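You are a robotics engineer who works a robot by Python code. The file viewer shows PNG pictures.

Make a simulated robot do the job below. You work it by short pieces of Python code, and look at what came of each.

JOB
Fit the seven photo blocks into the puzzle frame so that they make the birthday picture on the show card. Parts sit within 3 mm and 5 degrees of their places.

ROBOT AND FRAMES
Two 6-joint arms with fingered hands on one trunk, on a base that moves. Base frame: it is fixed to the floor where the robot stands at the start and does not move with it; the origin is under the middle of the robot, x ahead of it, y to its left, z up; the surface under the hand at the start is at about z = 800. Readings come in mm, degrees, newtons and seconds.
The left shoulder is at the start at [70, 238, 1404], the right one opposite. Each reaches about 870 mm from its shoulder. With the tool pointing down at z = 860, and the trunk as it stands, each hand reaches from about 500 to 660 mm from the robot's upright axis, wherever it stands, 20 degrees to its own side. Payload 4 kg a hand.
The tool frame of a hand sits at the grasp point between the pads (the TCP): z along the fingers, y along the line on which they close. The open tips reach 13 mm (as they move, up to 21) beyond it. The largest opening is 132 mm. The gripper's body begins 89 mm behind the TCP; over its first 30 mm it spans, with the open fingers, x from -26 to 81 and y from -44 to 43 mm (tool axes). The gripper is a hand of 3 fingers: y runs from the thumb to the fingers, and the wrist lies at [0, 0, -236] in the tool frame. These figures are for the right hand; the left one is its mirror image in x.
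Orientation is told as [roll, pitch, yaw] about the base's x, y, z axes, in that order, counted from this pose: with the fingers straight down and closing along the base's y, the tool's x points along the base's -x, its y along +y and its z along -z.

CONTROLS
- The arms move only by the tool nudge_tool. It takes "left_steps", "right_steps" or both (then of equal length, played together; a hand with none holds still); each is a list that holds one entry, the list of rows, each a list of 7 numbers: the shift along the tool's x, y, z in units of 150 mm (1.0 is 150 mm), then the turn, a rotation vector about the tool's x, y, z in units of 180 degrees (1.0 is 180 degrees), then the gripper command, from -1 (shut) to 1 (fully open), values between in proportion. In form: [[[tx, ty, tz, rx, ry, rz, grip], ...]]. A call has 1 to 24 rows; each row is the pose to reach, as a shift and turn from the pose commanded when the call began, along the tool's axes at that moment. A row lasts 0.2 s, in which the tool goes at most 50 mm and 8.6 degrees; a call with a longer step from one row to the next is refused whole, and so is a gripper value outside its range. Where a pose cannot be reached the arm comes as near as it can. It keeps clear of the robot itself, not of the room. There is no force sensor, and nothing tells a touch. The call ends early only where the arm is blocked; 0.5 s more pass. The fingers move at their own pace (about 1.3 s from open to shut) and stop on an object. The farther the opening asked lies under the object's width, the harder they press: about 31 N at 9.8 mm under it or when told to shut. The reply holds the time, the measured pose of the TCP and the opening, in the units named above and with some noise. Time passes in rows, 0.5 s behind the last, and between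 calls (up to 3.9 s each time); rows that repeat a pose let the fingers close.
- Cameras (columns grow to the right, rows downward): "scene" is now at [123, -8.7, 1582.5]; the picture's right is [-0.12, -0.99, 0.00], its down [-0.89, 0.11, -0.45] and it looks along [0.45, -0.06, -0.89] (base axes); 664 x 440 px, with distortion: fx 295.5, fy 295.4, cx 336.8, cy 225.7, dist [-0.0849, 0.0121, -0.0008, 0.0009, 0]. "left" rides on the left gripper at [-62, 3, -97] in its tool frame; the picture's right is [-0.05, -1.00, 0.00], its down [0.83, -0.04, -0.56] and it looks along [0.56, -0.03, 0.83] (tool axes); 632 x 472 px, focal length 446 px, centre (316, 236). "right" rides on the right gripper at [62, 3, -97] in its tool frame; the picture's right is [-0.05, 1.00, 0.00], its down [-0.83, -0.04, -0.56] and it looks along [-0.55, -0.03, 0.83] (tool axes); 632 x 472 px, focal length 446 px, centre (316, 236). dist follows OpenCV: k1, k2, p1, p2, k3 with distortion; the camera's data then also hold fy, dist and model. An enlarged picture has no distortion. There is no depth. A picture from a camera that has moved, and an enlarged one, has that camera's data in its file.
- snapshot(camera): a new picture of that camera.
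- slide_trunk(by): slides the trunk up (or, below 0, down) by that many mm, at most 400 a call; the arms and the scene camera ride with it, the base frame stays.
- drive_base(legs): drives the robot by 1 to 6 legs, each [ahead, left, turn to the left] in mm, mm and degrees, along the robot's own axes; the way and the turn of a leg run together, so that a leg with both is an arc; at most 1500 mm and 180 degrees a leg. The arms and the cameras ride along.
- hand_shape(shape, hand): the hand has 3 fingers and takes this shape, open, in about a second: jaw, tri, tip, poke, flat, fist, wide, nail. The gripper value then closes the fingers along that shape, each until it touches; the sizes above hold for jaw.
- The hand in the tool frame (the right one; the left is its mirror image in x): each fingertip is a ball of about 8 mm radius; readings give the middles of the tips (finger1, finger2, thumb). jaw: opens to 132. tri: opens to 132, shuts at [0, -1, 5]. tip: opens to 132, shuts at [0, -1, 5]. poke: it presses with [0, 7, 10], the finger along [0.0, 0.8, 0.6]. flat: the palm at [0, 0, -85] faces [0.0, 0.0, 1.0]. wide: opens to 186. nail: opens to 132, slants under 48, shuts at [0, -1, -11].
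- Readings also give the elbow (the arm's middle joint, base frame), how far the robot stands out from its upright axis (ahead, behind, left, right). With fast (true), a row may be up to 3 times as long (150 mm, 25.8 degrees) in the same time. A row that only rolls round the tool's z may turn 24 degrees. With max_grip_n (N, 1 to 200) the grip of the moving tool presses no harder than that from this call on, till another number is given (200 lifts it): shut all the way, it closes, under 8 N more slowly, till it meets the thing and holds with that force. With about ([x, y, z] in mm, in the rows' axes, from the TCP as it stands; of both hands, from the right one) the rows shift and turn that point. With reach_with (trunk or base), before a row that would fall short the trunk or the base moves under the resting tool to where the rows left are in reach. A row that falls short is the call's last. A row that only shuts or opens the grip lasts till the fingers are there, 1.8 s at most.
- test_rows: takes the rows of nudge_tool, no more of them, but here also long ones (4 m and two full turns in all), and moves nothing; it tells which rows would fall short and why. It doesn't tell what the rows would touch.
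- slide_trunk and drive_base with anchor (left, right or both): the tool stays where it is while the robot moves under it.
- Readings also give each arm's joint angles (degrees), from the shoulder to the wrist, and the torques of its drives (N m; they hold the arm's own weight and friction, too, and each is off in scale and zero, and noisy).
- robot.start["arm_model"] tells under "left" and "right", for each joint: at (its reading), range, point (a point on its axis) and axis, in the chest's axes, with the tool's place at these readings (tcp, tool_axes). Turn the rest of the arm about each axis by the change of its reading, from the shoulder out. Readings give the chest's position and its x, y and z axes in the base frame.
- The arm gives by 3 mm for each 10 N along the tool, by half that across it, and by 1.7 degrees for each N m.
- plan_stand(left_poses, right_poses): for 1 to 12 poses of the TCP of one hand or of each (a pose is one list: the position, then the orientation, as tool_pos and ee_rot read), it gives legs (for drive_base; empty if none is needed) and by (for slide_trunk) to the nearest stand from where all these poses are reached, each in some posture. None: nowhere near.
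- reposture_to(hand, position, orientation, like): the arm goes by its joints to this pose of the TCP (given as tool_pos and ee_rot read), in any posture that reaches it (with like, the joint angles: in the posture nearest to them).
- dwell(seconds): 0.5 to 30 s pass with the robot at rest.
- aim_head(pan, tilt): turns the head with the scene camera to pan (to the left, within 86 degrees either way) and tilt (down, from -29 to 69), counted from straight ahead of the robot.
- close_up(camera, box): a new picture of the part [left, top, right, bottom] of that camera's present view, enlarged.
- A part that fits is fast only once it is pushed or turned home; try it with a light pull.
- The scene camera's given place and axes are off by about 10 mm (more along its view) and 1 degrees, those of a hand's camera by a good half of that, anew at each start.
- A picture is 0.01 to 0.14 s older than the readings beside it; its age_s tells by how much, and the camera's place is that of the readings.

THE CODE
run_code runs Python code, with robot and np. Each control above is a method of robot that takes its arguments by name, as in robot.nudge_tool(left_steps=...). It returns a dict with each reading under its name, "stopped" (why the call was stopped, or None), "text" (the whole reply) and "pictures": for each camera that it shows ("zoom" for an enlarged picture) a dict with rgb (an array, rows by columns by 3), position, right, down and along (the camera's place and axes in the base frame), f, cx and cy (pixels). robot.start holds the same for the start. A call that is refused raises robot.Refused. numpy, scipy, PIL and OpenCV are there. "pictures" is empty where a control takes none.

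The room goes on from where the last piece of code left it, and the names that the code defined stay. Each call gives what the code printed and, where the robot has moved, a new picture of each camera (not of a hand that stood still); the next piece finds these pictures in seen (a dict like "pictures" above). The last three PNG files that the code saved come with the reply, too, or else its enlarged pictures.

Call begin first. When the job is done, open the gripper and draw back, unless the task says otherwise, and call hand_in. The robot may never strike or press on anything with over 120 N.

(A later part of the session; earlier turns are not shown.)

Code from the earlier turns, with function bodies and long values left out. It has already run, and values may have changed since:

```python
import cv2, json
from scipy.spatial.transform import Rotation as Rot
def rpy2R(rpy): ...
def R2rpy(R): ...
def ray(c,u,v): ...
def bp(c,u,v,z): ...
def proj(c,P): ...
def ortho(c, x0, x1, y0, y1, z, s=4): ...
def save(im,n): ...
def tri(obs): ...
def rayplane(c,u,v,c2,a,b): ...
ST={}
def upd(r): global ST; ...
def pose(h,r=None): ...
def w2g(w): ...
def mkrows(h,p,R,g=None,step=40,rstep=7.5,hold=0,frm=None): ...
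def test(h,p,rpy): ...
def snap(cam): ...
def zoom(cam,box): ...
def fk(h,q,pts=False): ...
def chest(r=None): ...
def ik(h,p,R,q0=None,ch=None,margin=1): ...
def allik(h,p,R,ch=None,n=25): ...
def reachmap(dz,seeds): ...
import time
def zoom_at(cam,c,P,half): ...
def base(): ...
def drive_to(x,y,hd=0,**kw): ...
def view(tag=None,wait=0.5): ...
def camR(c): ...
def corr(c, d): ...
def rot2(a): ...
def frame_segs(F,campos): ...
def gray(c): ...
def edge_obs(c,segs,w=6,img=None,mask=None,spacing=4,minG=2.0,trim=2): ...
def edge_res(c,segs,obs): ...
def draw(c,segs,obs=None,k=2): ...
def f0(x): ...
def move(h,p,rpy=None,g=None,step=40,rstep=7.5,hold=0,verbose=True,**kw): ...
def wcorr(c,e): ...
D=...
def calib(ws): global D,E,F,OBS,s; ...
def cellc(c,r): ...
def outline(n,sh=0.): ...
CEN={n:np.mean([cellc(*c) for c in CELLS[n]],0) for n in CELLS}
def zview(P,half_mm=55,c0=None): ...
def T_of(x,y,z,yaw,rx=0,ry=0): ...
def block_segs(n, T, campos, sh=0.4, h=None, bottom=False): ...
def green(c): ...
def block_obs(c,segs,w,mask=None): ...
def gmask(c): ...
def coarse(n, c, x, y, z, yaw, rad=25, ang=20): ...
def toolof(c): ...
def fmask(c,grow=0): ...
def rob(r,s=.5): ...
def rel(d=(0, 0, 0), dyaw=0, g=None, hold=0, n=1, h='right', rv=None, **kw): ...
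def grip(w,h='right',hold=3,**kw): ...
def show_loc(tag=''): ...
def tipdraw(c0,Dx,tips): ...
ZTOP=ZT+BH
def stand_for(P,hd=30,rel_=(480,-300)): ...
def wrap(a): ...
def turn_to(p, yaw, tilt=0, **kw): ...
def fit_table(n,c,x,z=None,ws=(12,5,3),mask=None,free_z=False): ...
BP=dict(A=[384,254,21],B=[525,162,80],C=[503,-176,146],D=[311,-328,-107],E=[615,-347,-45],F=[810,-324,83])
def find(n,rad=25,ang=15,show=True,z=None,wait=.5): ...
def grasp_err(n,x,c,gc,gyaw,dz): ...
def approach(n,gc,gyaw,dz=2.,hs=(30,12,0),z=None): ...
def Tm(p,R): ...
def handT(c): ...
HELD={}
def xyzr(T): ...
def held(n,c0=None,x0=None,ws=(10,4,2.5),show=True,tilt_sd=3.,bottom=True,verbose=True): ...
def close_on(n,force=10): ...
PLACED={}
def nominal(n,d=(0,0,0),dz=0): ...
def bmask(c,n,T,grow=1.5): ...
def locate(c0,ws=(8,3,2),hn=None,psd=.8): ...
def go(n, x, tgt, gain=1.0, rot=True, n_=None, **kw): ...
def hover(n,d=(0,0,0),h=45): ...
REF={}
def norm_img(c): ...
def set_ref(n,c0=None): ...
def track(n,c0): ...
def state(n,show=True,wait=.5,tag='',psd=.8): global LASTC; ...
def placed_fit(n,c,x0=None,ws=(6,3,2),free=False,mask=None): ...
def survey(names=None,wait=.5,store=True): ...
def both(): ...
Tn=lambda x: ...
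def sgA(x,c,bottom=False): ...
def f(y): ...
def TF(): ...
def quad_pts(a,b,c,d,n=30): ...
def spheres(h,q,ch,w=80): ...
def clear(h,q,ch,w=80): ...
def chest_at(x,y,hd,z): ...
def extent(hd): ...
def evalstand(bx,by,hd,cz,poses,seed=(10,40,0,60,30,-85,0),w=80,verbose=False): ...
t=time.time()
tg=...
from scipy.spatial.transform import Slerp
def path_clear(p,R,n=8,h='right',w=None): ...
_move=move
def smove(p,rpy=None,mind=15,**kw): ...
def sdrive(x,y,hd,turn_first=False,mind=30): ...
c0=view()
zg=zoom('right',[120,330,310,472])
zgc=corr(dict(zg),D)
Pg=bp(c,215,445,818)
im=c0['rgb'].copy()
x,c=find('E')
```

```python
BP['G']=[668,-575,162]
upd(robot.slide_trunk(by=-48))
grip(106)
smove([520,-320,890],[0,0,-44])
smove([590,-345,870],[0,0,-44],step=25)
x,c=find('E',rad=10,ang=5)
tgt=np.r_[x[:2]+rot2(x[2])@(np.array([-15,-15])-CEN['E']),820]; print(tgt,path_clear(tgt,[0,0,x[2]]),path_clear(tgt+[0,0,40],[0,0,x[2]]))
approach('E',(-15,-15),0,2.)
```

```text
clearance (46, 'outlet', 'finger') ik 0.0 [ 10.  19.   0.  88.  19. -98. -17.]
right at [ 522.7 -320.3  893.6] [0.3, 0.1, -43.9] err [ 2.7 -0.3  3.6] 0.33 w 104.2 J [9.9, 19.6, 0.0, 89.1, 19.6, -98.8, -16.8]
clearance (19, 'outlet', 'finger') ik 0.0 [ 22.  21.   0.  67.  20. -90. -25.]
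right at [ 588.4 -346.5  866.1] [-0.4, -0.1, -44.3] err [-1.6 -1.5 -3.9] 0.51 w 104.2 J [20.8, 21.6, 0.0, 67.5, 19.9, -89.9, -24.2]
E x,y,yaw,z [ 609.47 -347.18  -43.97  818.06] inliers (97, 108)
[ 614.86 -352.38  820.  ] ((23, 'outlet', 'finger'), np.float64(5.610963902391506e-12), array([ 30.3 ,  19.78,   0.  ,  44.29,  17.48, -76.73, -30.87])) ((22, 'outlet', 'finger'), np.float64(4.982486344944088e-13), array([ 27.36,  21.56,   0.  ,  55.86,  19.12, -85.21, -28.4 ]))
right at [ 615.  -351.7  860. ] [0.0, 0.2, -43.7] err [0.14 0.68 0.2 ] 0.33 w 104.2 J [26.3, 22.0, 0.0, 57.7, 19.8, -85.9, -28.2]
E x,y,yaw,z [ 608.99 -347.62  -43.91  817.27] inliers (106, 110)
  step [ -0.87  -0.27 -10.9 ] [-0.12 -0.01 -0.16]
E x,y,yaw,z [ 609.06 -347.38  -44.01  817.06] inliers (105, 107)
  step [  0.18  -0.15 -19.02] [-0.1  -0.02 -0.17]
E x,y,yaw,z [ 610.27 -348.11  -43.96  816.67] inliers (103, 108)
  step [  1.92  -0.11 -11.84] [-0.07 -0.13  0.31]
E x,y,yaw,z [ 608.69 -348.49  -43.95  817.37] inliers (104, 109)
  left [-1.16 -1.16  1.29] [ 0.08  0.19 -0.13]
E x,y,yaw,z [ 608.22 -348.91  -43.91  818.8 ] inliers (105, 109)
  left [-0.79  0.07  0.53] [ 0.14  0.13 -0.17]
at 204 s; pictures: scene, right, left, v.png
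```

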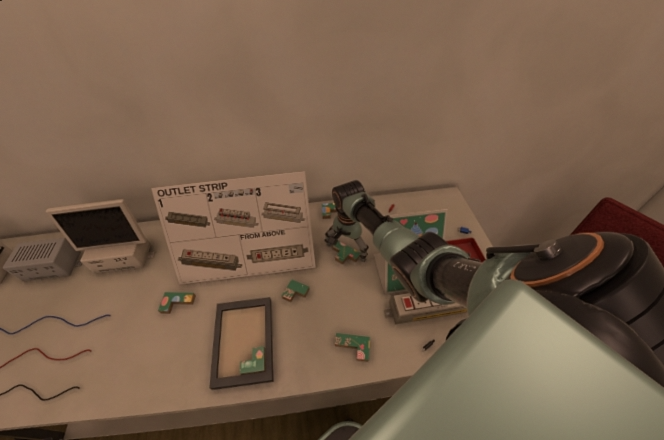

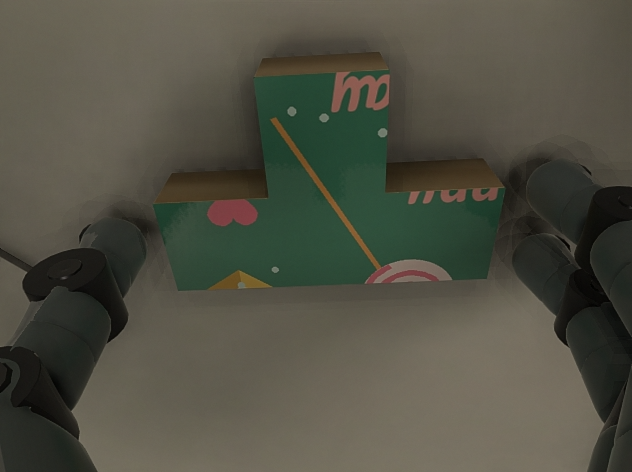

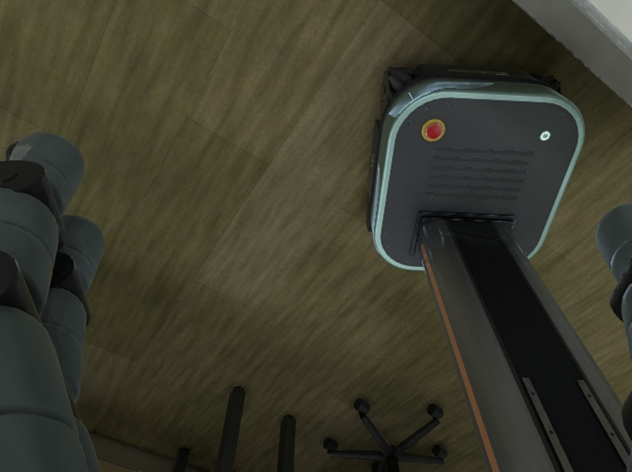

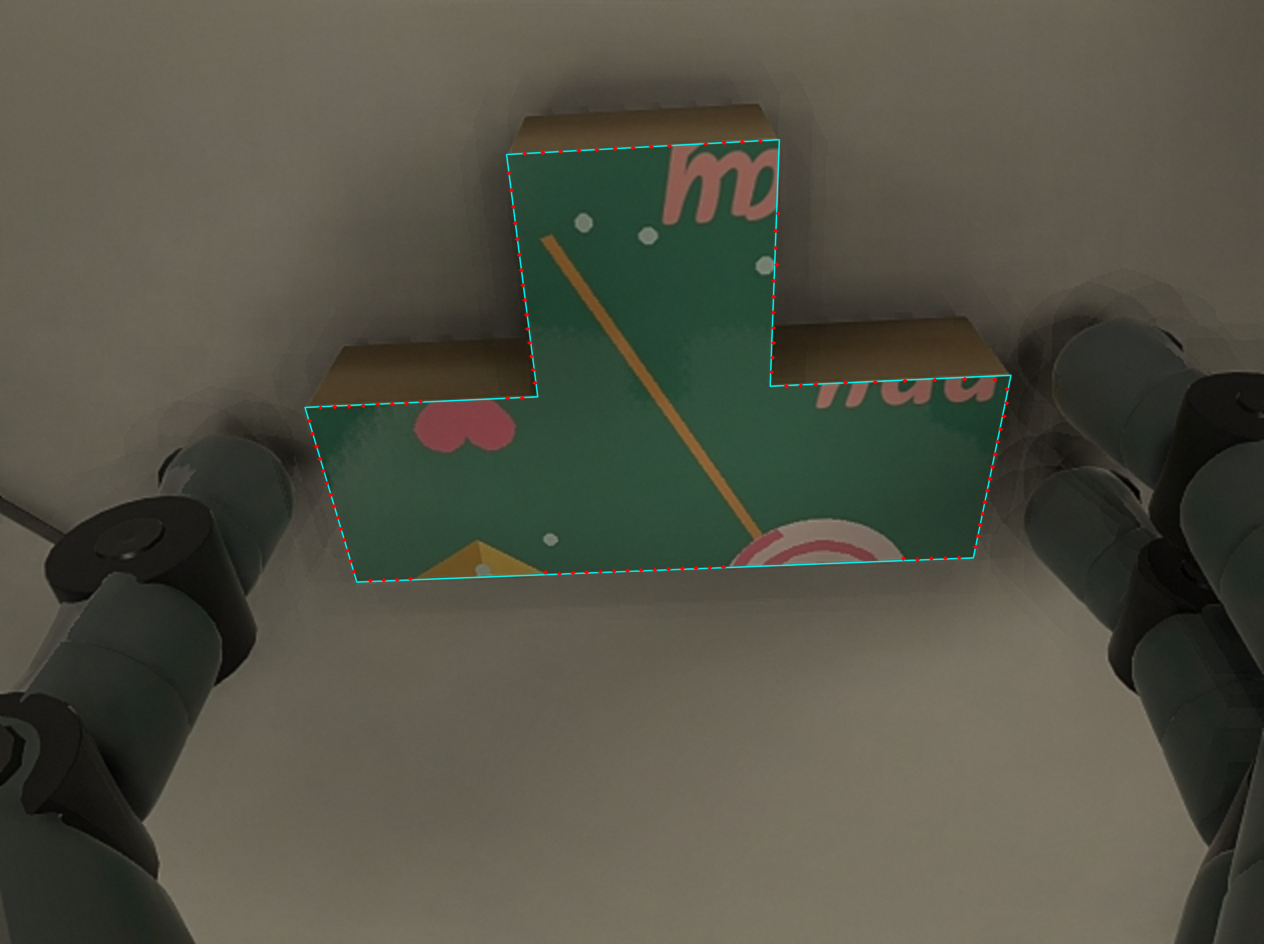

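```python
def close_on(n,force=10,lift=25,z=None):
    x,c=find(n,rad=0,show=False,wait=0,z=z)
    HELD[n]=xyzr(np.linalg.inv(handT(c))@T_of(x[0],x[1],x[3],x[2])); print('before',HELD[n])
    set_ref(n,view(wait=0))
    r=rel(g=-1,hold=5,max_grip_n=force); print(r['right_grip_width'],r['right_fingertips'])
    print('closed',*track(n,view(wait=0)))
    rel([0,0,lift],n=int(lift/7)+1); c0=view(); xt,fl=track(n,c0); print('lifted',xt,fl)
    xe=held(n,c0,x0=xt,bottom=False,ws=(6,3,2.5),tilt_sd=.3)
    if np.abs(xe-xt).max()<1.0: HELD[n]=xt
    else: print('edge fit and tracking differ')
    set_ref(n,c0); print('HELD',HELD[n],len(REF[n]['Q']))
close_on('E',10)
```

```text
E x,y,yaw,z [ 608.21 -348.91  -43.89  818.8 ] inliers (103, 106)
before [-8.13 -0.47 -1.45 -0.15  0.01  0.19]
82.4 [[12.1, 48.8, 4.9], [-12.2, 47.6, 5.8], [-0.1, -53.3, 3.9]]
closed [-8.33 -1.67 -1.36 -0.54 -0.05  0.19] [-4.56 -0.26]
lifted [-8.32 -1.66 -1.39 -0.53 -0.04  0.13] [-4.52 -0.3 ]
held E [-8.3  -1.63 -1.47 -0.57 -0.14  0.42] sd [0.05 0.03 0.1  0.07 0.12 0.13] inl 76 79 w 82.2
HELD [-8.32 -1.66 -1.39 -0.53 -0.04  0.13] 19
at 208 s; pictures: scene, right, v.png
```

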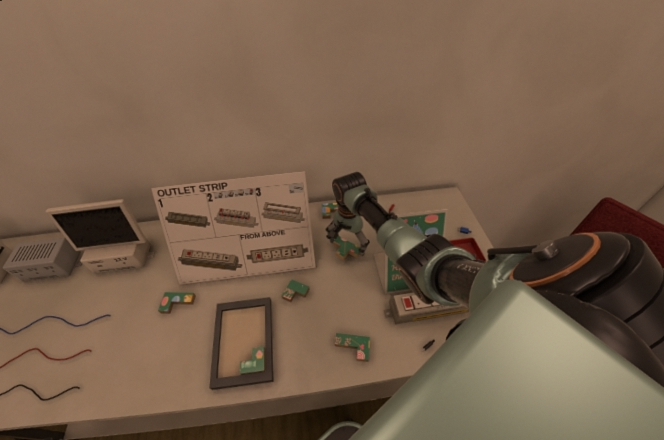

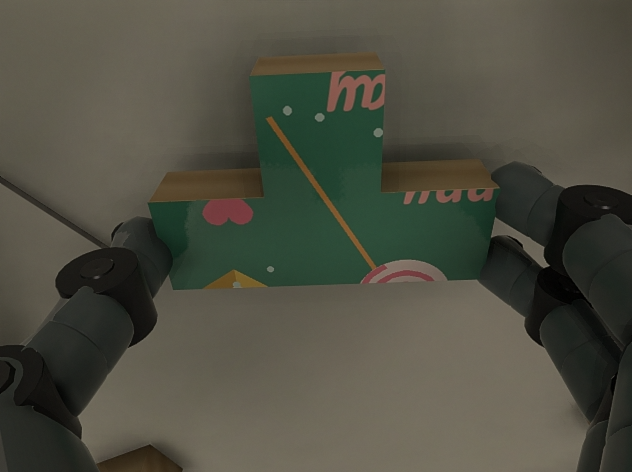

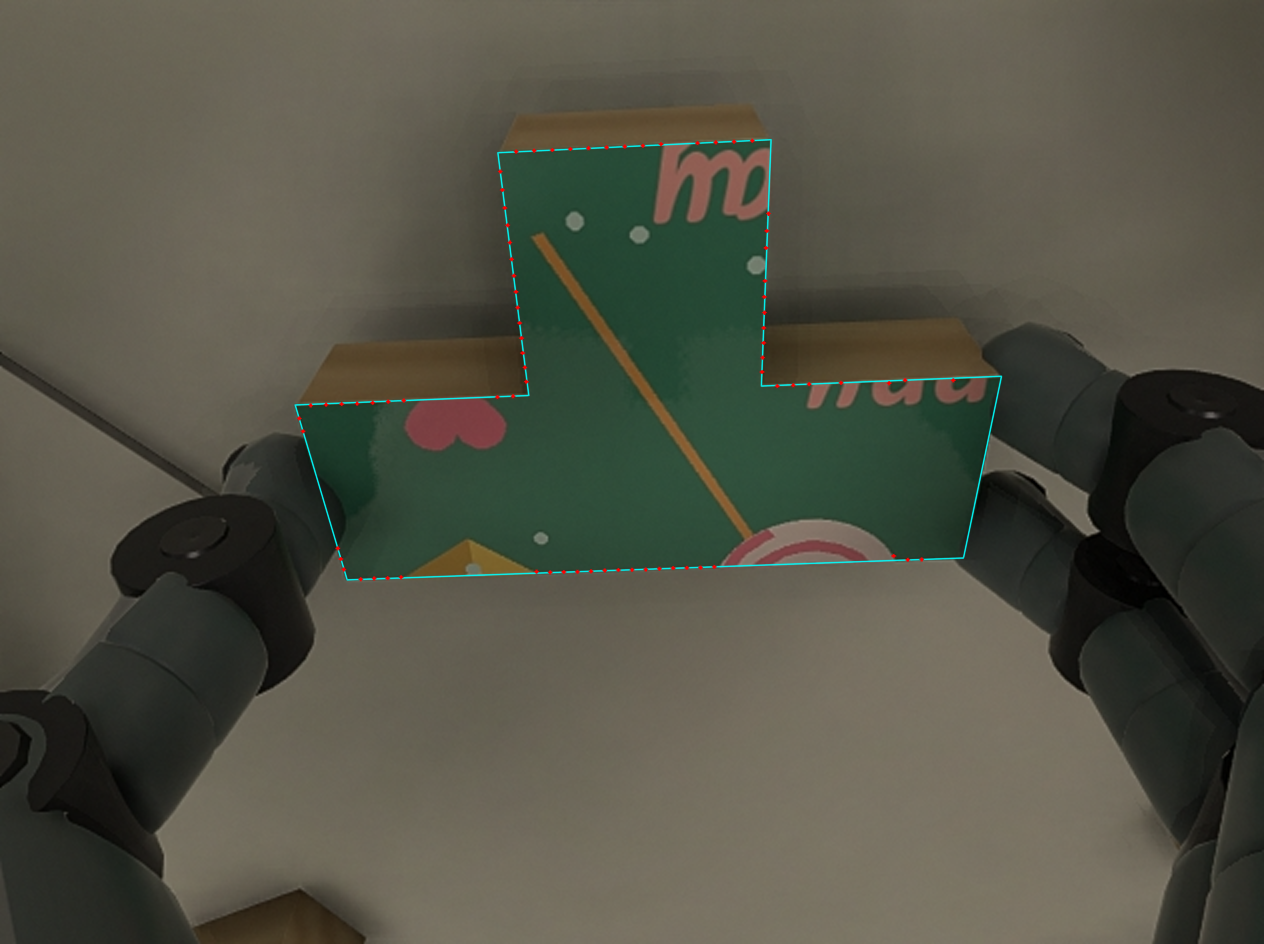

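```python
smove([590,-345,875],[0,0,-44],step=20)
smove([520,-320,890],[0,0,-44],step=30)
smove([440,-290,895],[0,0,-20],step=30)
upd(robot.slide_trunk(by=45))
sdrive(-188,-6,30)
upd(robot.aim_head(pan=-30,tilt=60))
print(track('E',view()))
hover('E',(4,4,0),45)
x=state('E')
```

```text
clearance (28, 'outlet', 'finger') ik 0.0 [ 22.  22.   0.  68.  20. -91. -25.]
right at [ 589.  -341.1  874.9] [-0.1, -0.1, -44.2] err [-1.   3.9 -0.1] 0.25 w 82.2 J [21.0, 21.5, 0.0, 68.9, 19.9, -91.2, -23.7]
clearance (25, 'outlet', 'finger') ik 0.0 [ 10.  19.   0.  88.  19. -98. -17.]
right at [ 519.8 -321.9  892. ] [0.4, 0.1, -44.3] err [-0.2 -1.9  2. ] 0.51 w 82.2 J [9.5, 19.7, 0.0, 89.3, 19.9, -98.3, -16.4]
clearance (63, 'outlet', 'finger') ik 0.0 [   0.   11.    0.  103.   11. -103.  -38.]
right at [ 440.9 -289.9  892.7] [-0.1, 0.2, -19.7] err [ 0.9  0.1 -2.3] 0.37 w 82.2 J [0.2, 11.1, 0.0, 102.9, 11.6, -103.1, -38.2]
drive clearance (108, 'strip', 'finger', 'right') front 238
base [-189.2  -12.    29.5] stands [499.0, 247.0, 520.0, 350.0] R [317.8, -60.6, 937.0] L [-9.4, 504.9, 1101.2]
(array([-8.32, -1.59, -1.45, -0.52, -0.03,  0.11]), array([ 0.24, -0.09], dtype=float32))
right at [367.3 -35.3 935.7] [0.3, 0.0, -0.8] err [-0.53 -0.2  -0.9 ] 0.31 w 82.2 J [9.8, 9.1, 0.0, 91.8, 9.3, -101.2, -59.1]
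right at [366.7 -35.1 876.9] [-0.5, 0.2, -0.9] err [-1.13  0.    0.54] 0.65 w 82.2 J [9.8, 7.6, 0.0, 81.0, 7.2, -91.1, -60.6]
 dX dY h yaw rx ry [ 2.38  2.6  45.41 -0.2  -0.45  0.07] | e [ 0.14 -0.84  1.6 ] sd [0.24 0.17 0.08] 
      tq [ 8.75  1.19  6.69  0.19  0.15 -0.09] slip [ 0.02  0.07 -0.07  0.02 -0.05 -0.04] px [ 0.25 -0.04]
at 220 s; pictures: scene, right, left, v.png
```

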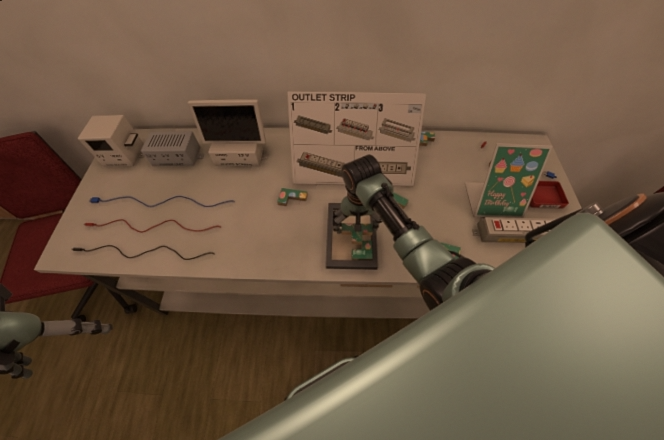

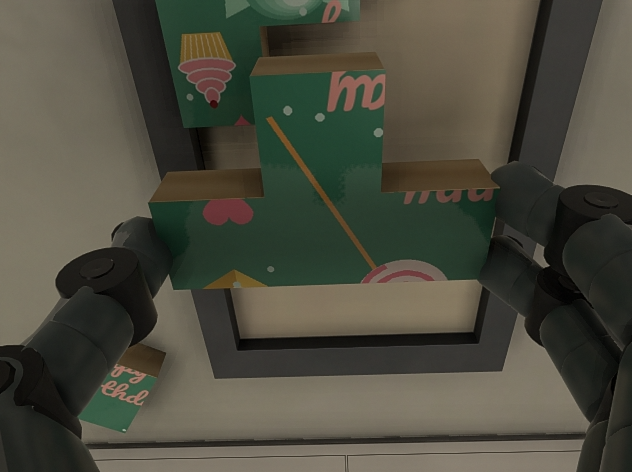

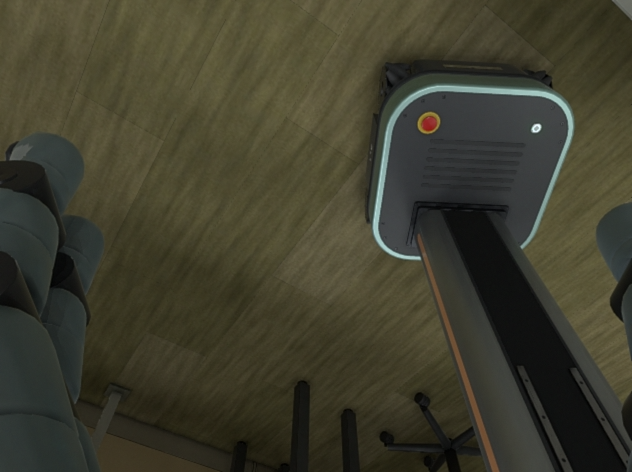

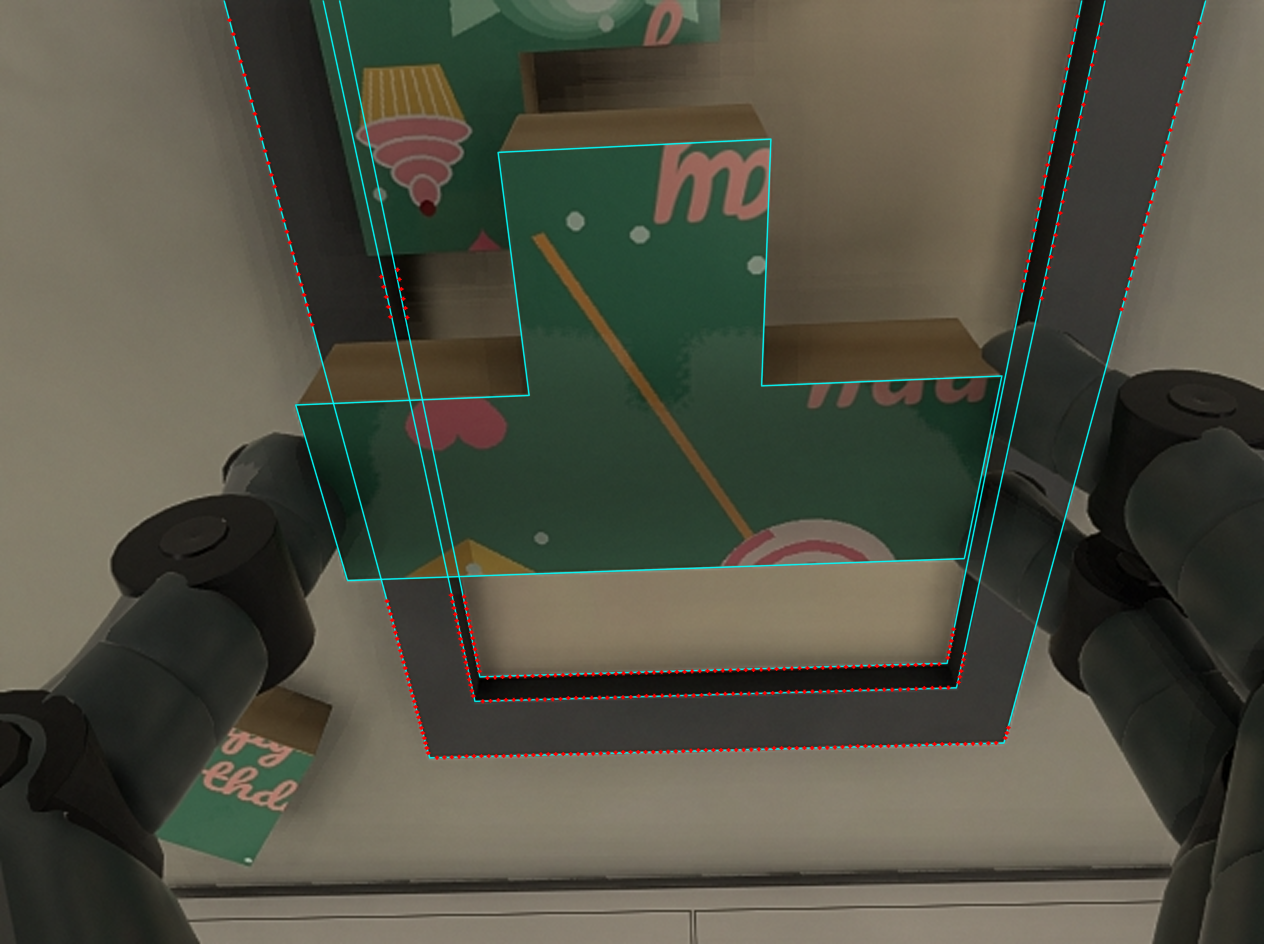

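```python
for h in [23,11,3.2]:
    go('E',x,[4,4,h]); x=state('E',tag=h)
go('E',x,[2.5,0,3.0]); x=state('E',tag='slide')
```

```text
23 dX dY h yaw rx ry [ 5.35  3.72 23.83  0.3   0.04  0.16] | e [-0.17  1.29 -0.65] sd [0.19 0.15 0.07] 
      tq [ 8.44  0.97  6.92  0.17  0.12 -0.12] slip [ 0.03  0.07 -0.08  0.02 -0.03 -0.04] px [ 0.24 -0.03]
11 dX dY h yaw rx ry [ 5.17  5.05 11.44 -0.22 -0.04 -0.31] | e [-0.21 -1.14 -0.27] sd [0.17 0.13 0.07] 
      tq [ 8.57  1.23  6.86  0.19  0.16 -0.12] slip [ 0.03  0.07 -0.08  0.02 -0.03 -0.05] px [ 0.25 -0.04]
3.2 dX dY h yaw rx ry [4.6  3.88 2.88 0.11 0.06 0.16] | e [-0.2  -1.07 -0.4 ] sd [0.15 0.12 0.06] 
      tq [ 8.25  0.56  6.8   0.18  0.06 -0.1 ] slip [ 0.02  0.07 -0.07  0.02 -0.05 -0.03] px [ 0.25 -0.03]
slide dX dY h yaw rx ry [2.18 1.02 2.84 0.11 0.04 0.15] | e [-0.87 -0.31  0.18] sd [0.16 0.12 0.06] 
      tq [ 8.78  1.22  6.71  0.14  0.17 -0.11] slip [ 0.02  0.07 -0.07  0.02 -0.05 -0.05] px [ 0.25 -0.04]
at 225 s; pictures: scene, right, v.png
```

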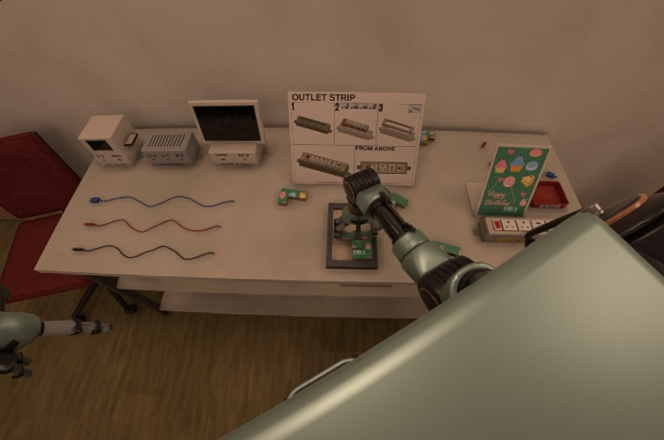

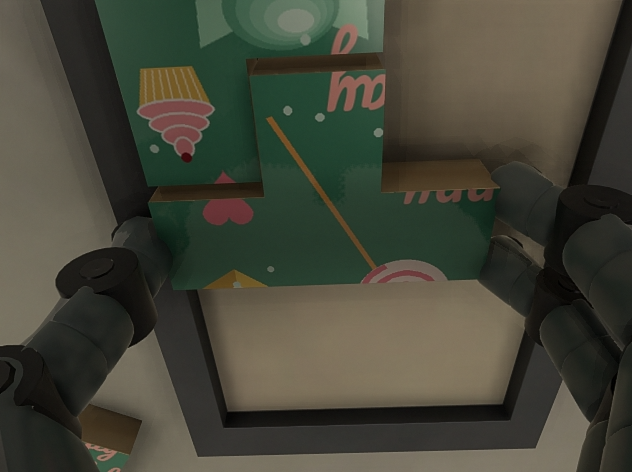

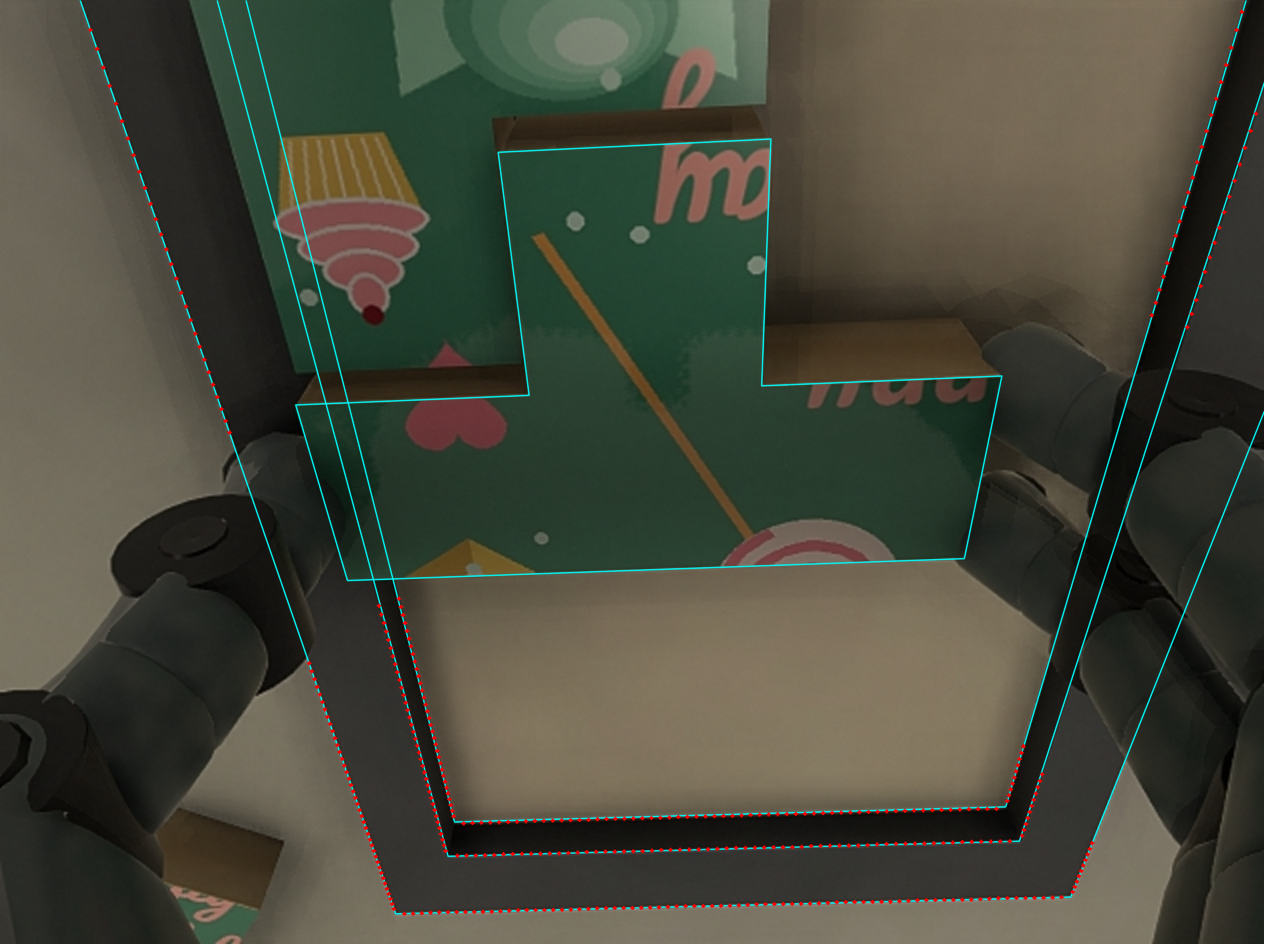

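```python
go('E',x,[2.3,-1.0,2.6],rot=False); x=state('E',tag='push')
r=grip(95,hold=4); print(r['right_grip_width'])
PLACED['E']=x[[0,1,3]]
rel([0,0,30],n=5)
grip(125,hold=1); rel([-60,10,20],n=2)
c=survey()
```

```text
push dX dY h yaw rx ry [ 1.91 -0.8   3.02  0.07  0.07  0.18] | e [ 0.24 -1.1   1.03] sd [0.16 0.12 0.06] 
      tq [ 8.55  1.78  6.54  0.    0.02 -0.07] slip [ 0.02  0.17 -0.05 -0.   -0.07 -0.03] px [ 0.7  -0.04]
94.5
e [-0.71  0.16  0.89  0.03  0.02  0.01] sd [0.07 0.17 0.08]
A [ 0.08 -0.3  -0.65] sd [0.03 0.03 0.08] (97, 97) free [-0.1  -0.19 -0.65  0.43 -0.15  0.02]
E [ 1.93 -0.9  -0.29] sd [0.05 0.04 0.1 ] (90, 96) free [ 2.03 -0.78 -0.53 -0.14 -0.56  0.16]
at 232 s; pictures: scene, right, v.png
```

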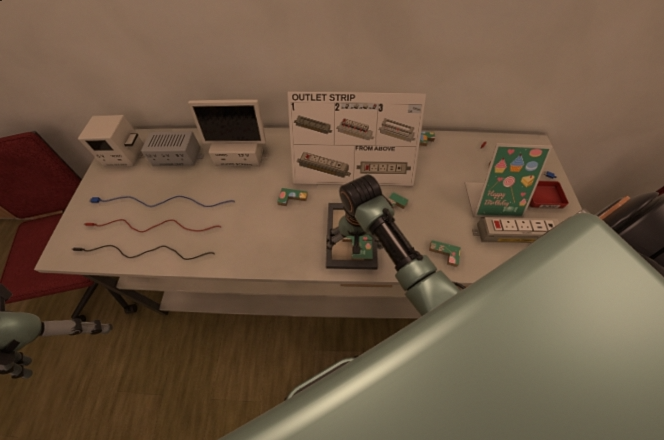

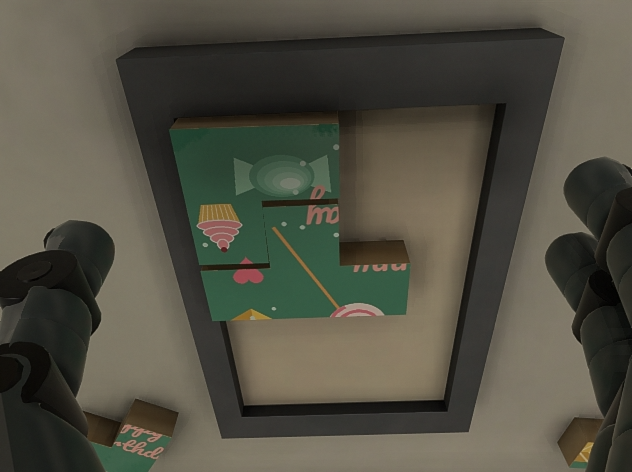

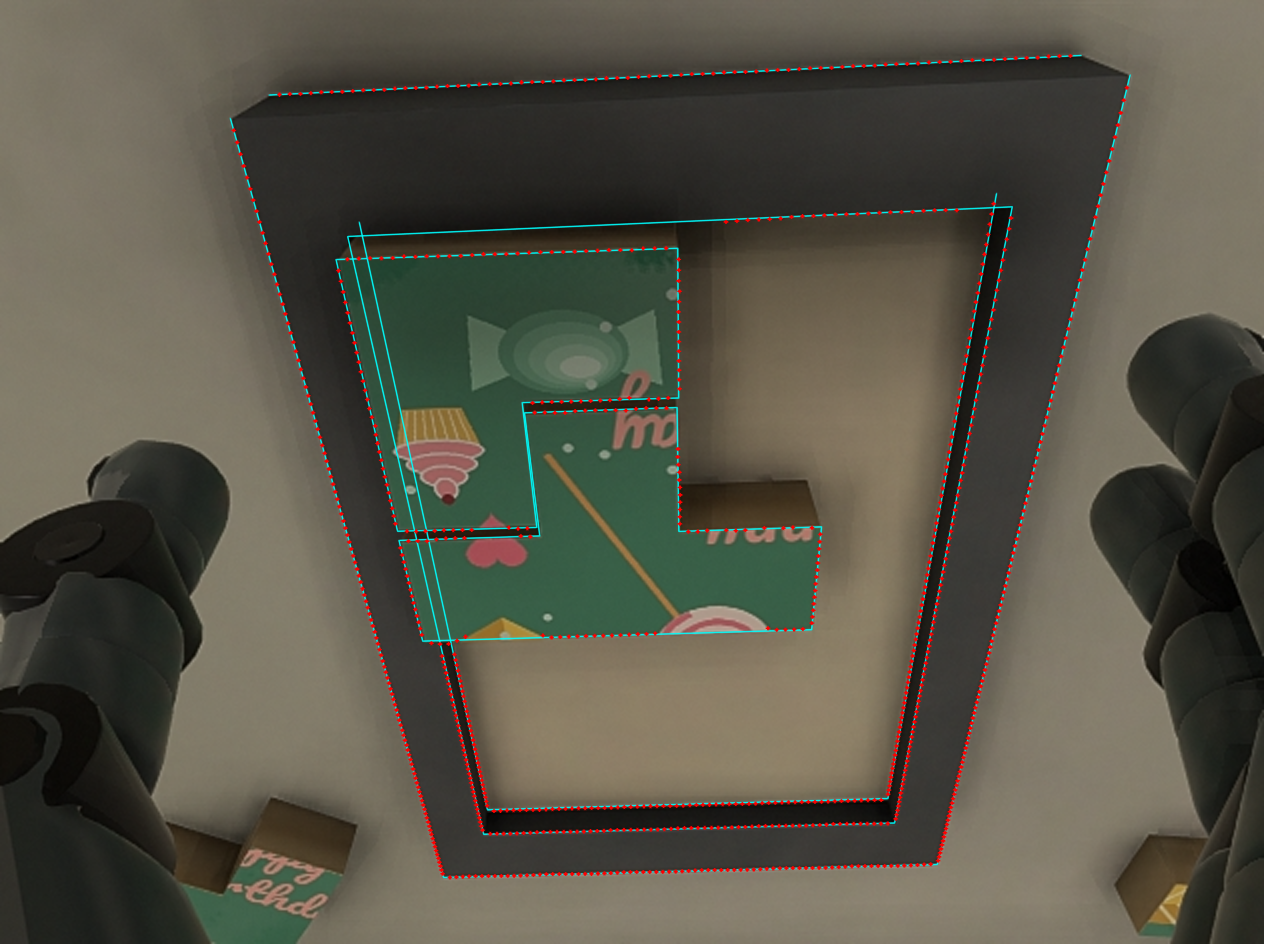

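```python
grip(46,hold=1)
smove([370,-50,910],[0,0,-60])
sdrive(-75,-140,30)
smove([500,-150,890],[0,0,-124])
x,c=find('C',rad=10,ang=5)
approach('C',(-75,43),90,2.)
```

```text
clearance (196, 'outlet', 'finger') ik 0.0 [  9.  11.   0.  87.  11. -96.  -1.]
right at [369.8 -50.3 912.6] [0.0, 0.2, -60.2] err [-0.2 -0.3  2.6] 0.28 w 45.4 J [8.5, 11.2, 0.0, 88.6, 11.2, -97.0, -0.5]
drive clearance (97, 'outlet', 'finger', 'right') front 222
base [ -72.3 -138.8   29.7] stands [533.0, 258.0, 515.0, 356.0] R [483.2, -177.4, 912.0] L [105.7, 375.1, 1102.8]
clearance (69, 'outlet', 'finger') ik 0.0 [ 15.   8.   0.  77.   7. -92.  62.]
right at [ 499.4 -149.   890.3] [-0.1, -0.1, -123.9] err [-0.6  1.   0.3] 0.17 w 45.4 J [14.0, 7.4, 0.0, 78.0, 7.3, -92.1, 62.1]
C x,y,yaw,z [ 502.5  -176.65  145.9   817.18] inliers (62, 63)
right at [ 500.7 -197.9  856.9] [-0.3, -0.1, -124.2] err [ 0.01 -0.74 -2.9 ] 0.33 w 45.4 J [10.7, 12.9, 0.0, 75.1, 12.8, -86.1, 60.6]
C x,y,yaw,z [ 502.25 -176.38  145.82  817.01] inliers (96, 100)
  step [-0.58  0.61 -8.16] [ 0.05 -0.24  0.02]
C x,y,yaw,z [ 503.68 -176.35  145.81  815.44] inliers (94, 97)
  step [ -1.52  -0.34 -18.9 ] [-0.06  0.27  0.02]
C x,y,yaw,z [ 502.81 -176.57  145.8   816.78] inliers (88, 94)
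  step [ -0.12  -0.13 -12.68] [-0.1   0.35  0.02]
C x,y,yaw,z [ 502.25 -177.43  145.85  817.67] inliers (84, 91)
  left [ 0.81 -1.55 -0.66] [ 0.03 -0.35  0.03]
C x,y,yaw,z [ 502.79 -175.94  145.8   817.37] inliers (85, 93)
  left [ 0.27  0.76 -0.7 ] [ 0.12 -0.29  0.03]
C x,y,yaw,z [ 502.97 -176.73  145.77  816.22] inliers (84, 93)
  left [-0.49  0.31  1.05] [0.1  0.27 0.04]
at 250 s; pictures: scene, right, left, v.png
```

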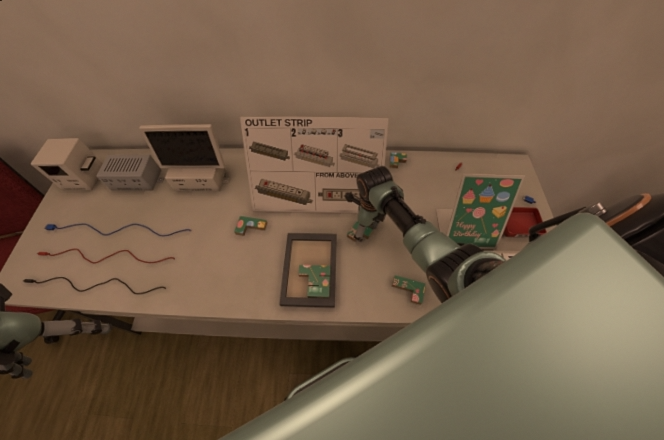

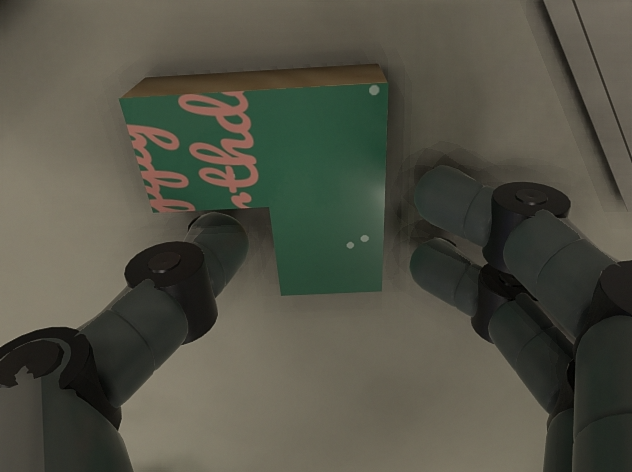

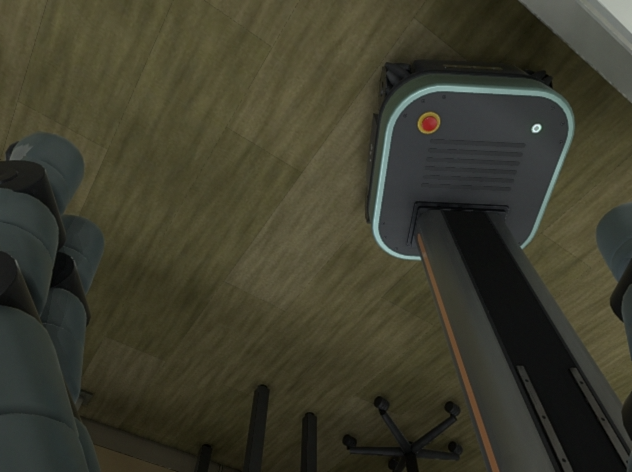

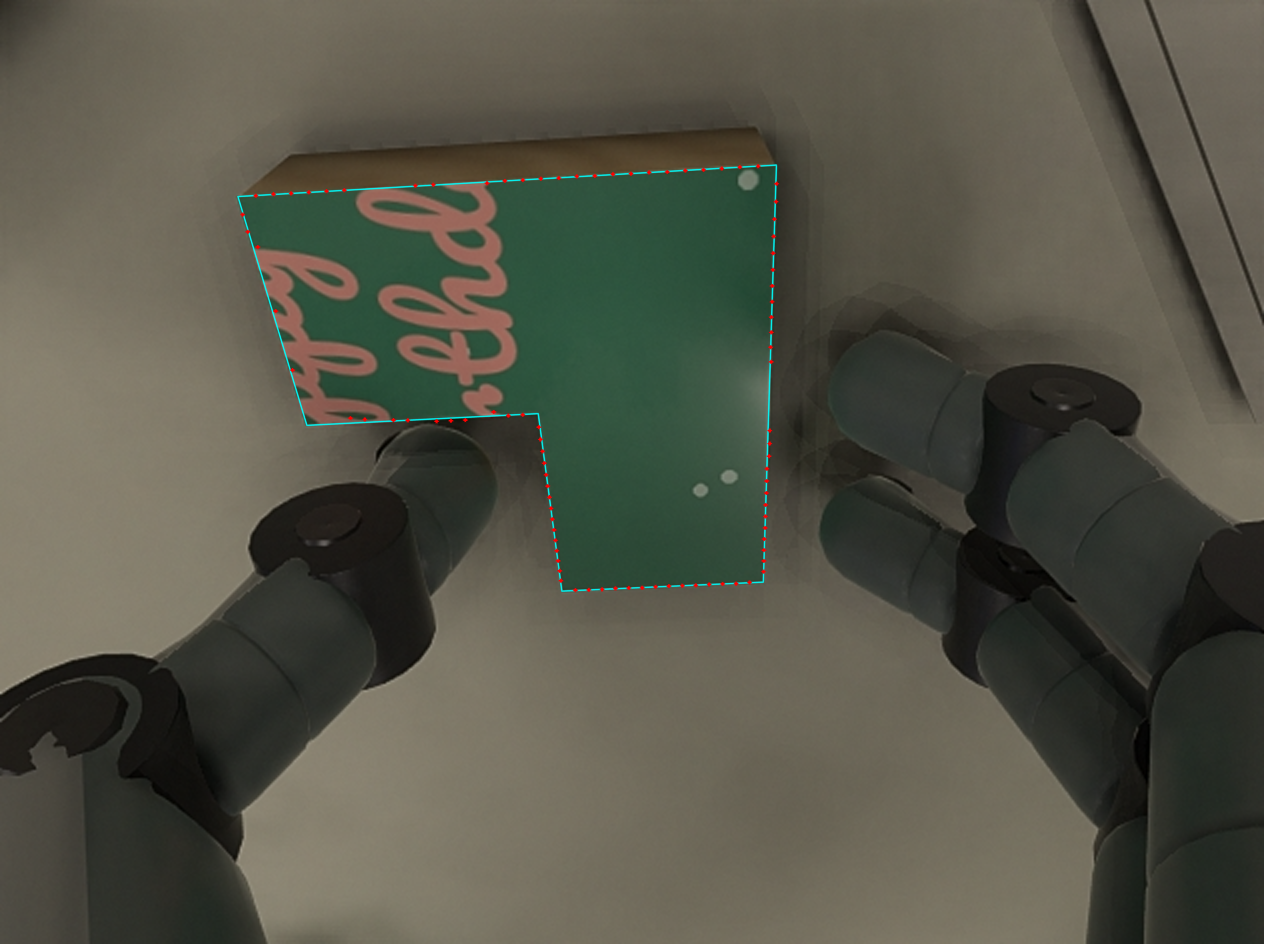

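```python
close_on('C',10)
rel([-20,10,60],n=3)
sdrive(-200,20,30)
hover('C',(-2,2,0),45)
x=state('C')
```

```text
C x,y,yaw,z [ 502.97 -176.73  145.78  816.22] inliers (82, 91)
before [-17.97 -10.59  -0.93 -89.95   0.07  -0.28]
25.5 [[12.1, 19.9, 5.1], [-12.1, 20.6, 4.5], [-0.3, -21.0, 3.3]]
closed [-18.06 -10.    -0.54 -89.1    0.38  -0.6 ] [1.65 0.95]
lifted [-18.05  -9.99  -0.52 -89.1    0.28  -0.63] [1.64 1.07]
held C [-17.9   -9.97  -0.93 -89.06   0.48  -0.38] sd [0.06 0.04 0.14 0.09 0.16 0.24] inl 64 69 w 25.5
HELD [-18.05  -9.99  -0.52 -89.1    0.28  -0.63] 41
drive clearance (100, 'outlet', 'finger', 'right') front 225
base [-202.7   13.3   29.5] stands [541.0, 253.0, 520.0, 377.0] R [354.0, -32.8, 903.5] L [-22.2, 535.1, 1101.0]
right at [329.2  -5.6 902.3] [-0.1, -0.3, -18.1] err [1.13 0.44 0.6 ] 0.33 w 25.6 J [5.3, 6.9, 0.0, 91.4, 6.8, -96.5, -42.0]
right at [300.4  19.1 902. ] [0.2, -0.3, 87.9] err [-2.14 -1.72  0.3 ] 0.37 w 25.6 J [3.2, 1.3, 0.0, 94.3, 1.8, -97.5, -148.0]
right at [302.3  21.8 877.1] [0.6, 0.4, 87.8] err [-0.24  0.98  1.6 ] 0.12 w 25.6 J [4.1, 0.9, 0.0, 88.7, 0.9, -93.2, -148.2]
 dX dY h yaw rx ry [-1.07  1.99 46.21 -0.15  0.61 -0.06] | e [ 0.42 -0.68 -0.36] sd [0.26 0.36 0.5 ] 
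      tq [ 7.19 -0.38  7.17  0.11  0.12 -0.09] slip [-0.15 -0.05 -0.16 -0.21  0.52  0.09] px [ 0.02 -1.22]
at 267 s; pictures: scene, right, left, v.png
```

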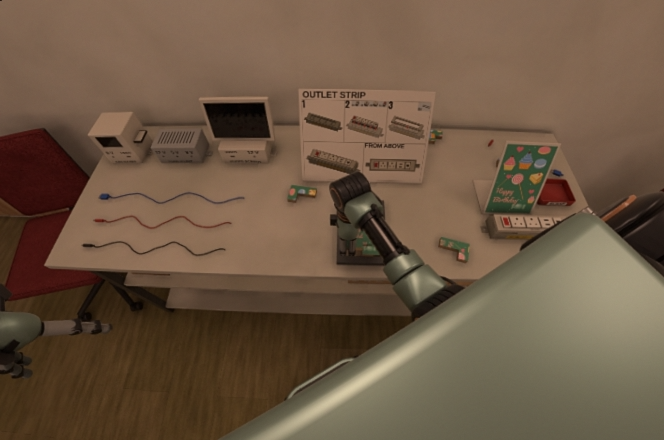

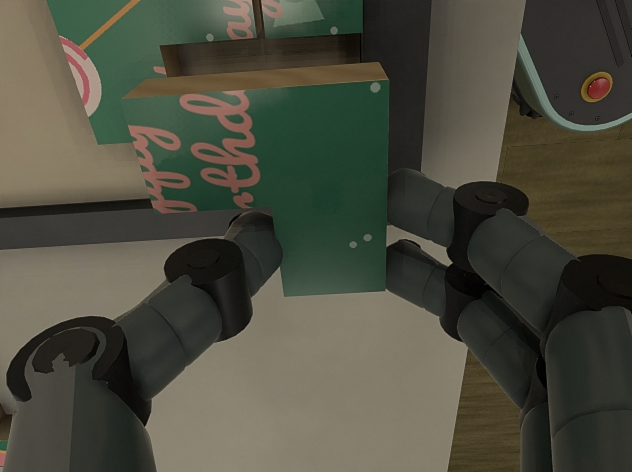

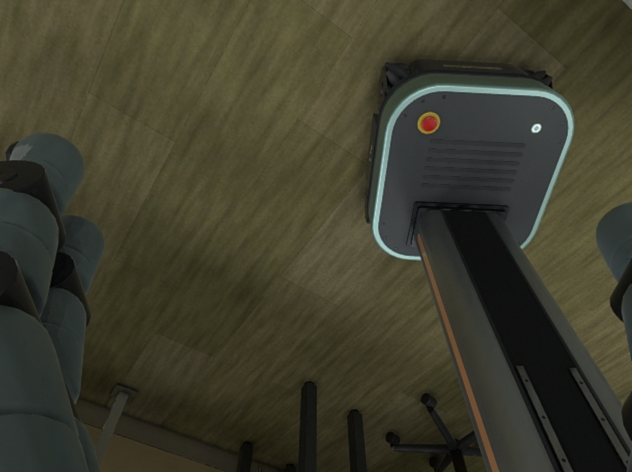

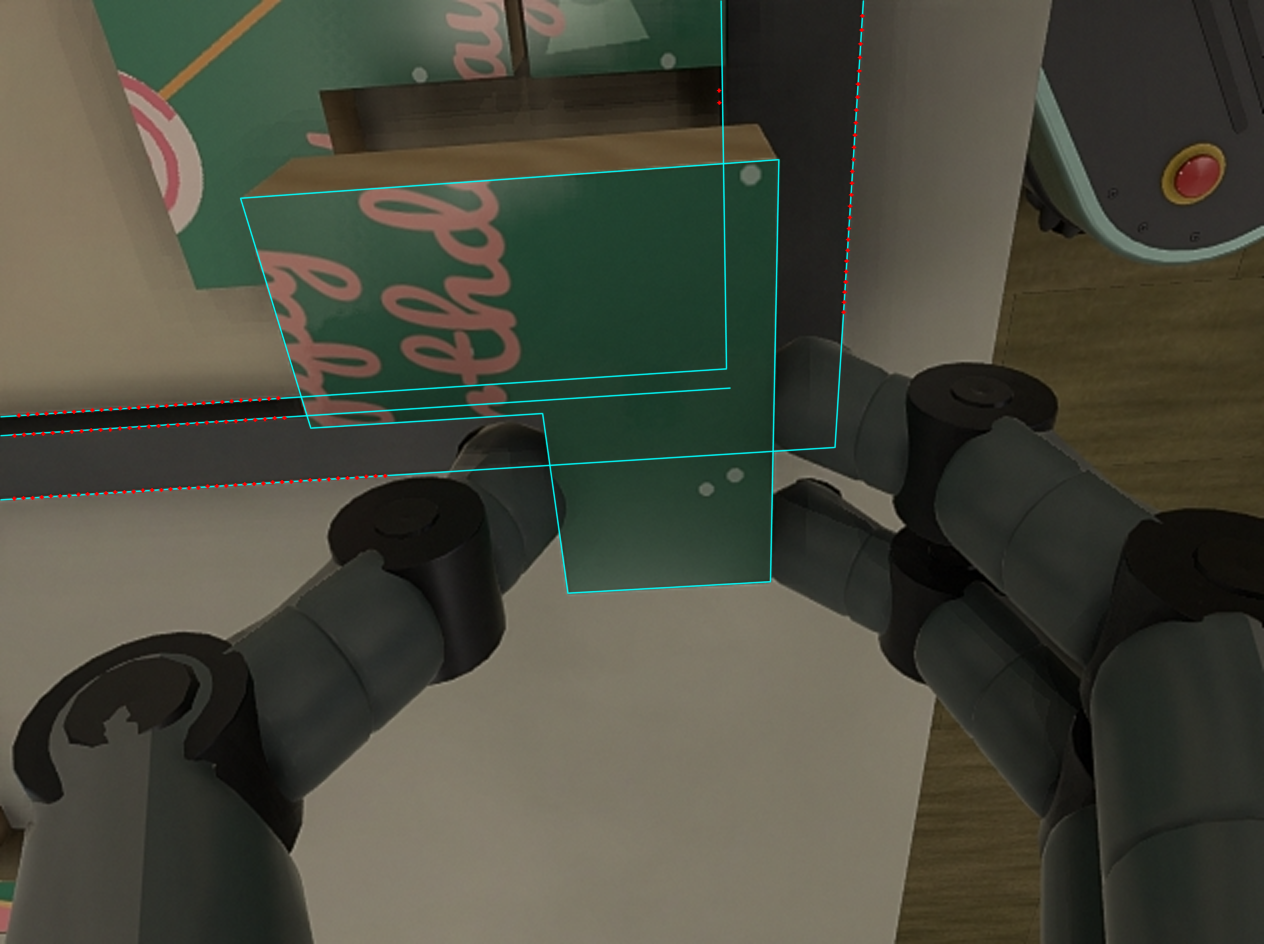

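```python
go('C',x,[-1,2,24]); x=state('C',tag=24)
go('C',x,[-.5,2,11]); x=state('C',tag=11)
go('C',x,[.9,-.9,10]); x=state('C',tag='slide')
```

```text
24 dX dY h yaw rx ry [-0.2   0.75 23.06 -0.07 -0.15  0.11] | e [0.22 0.08 0.02] sd [0.24 0.33 0.46] 
      tq [ 7.15 -1.    6.98  0.16  0.12 -0.09] slip [-0.16 -0.04 -0.14 -0.22  0.46  0.09] px [-0.04 -1.25]
11 dX dY h yaw rx ry [-0.58  1.29 11.36 -0.09 -0.17  0.15] | e [0.31 0.63 0.57] sd [0.24 0.34 0.46] 
      tq [ 7.49 -0.7   6.72  0.12  0.15 -0.1 ] slip [-0.16 -0.04 -0.14 -0.22  0.5   0.1 ] px [ 0.03 -1.25]
slide dX dY h yaw rx ry [ 1.    0.68 10.12 -0.13 -0.25  0.1 ] | e [-0.24 -0.33  0.66] sd [0.25 0.35 0.47] 
      tq [ 7.35 -0.59  6.64  0.12  0.13 -0.11] slip [-0.17 -0.04 -0.12 -0.22  0.49  0.09] px [-0.02 -1.25]
at 271 s; pictures: scene, right, v.png
```

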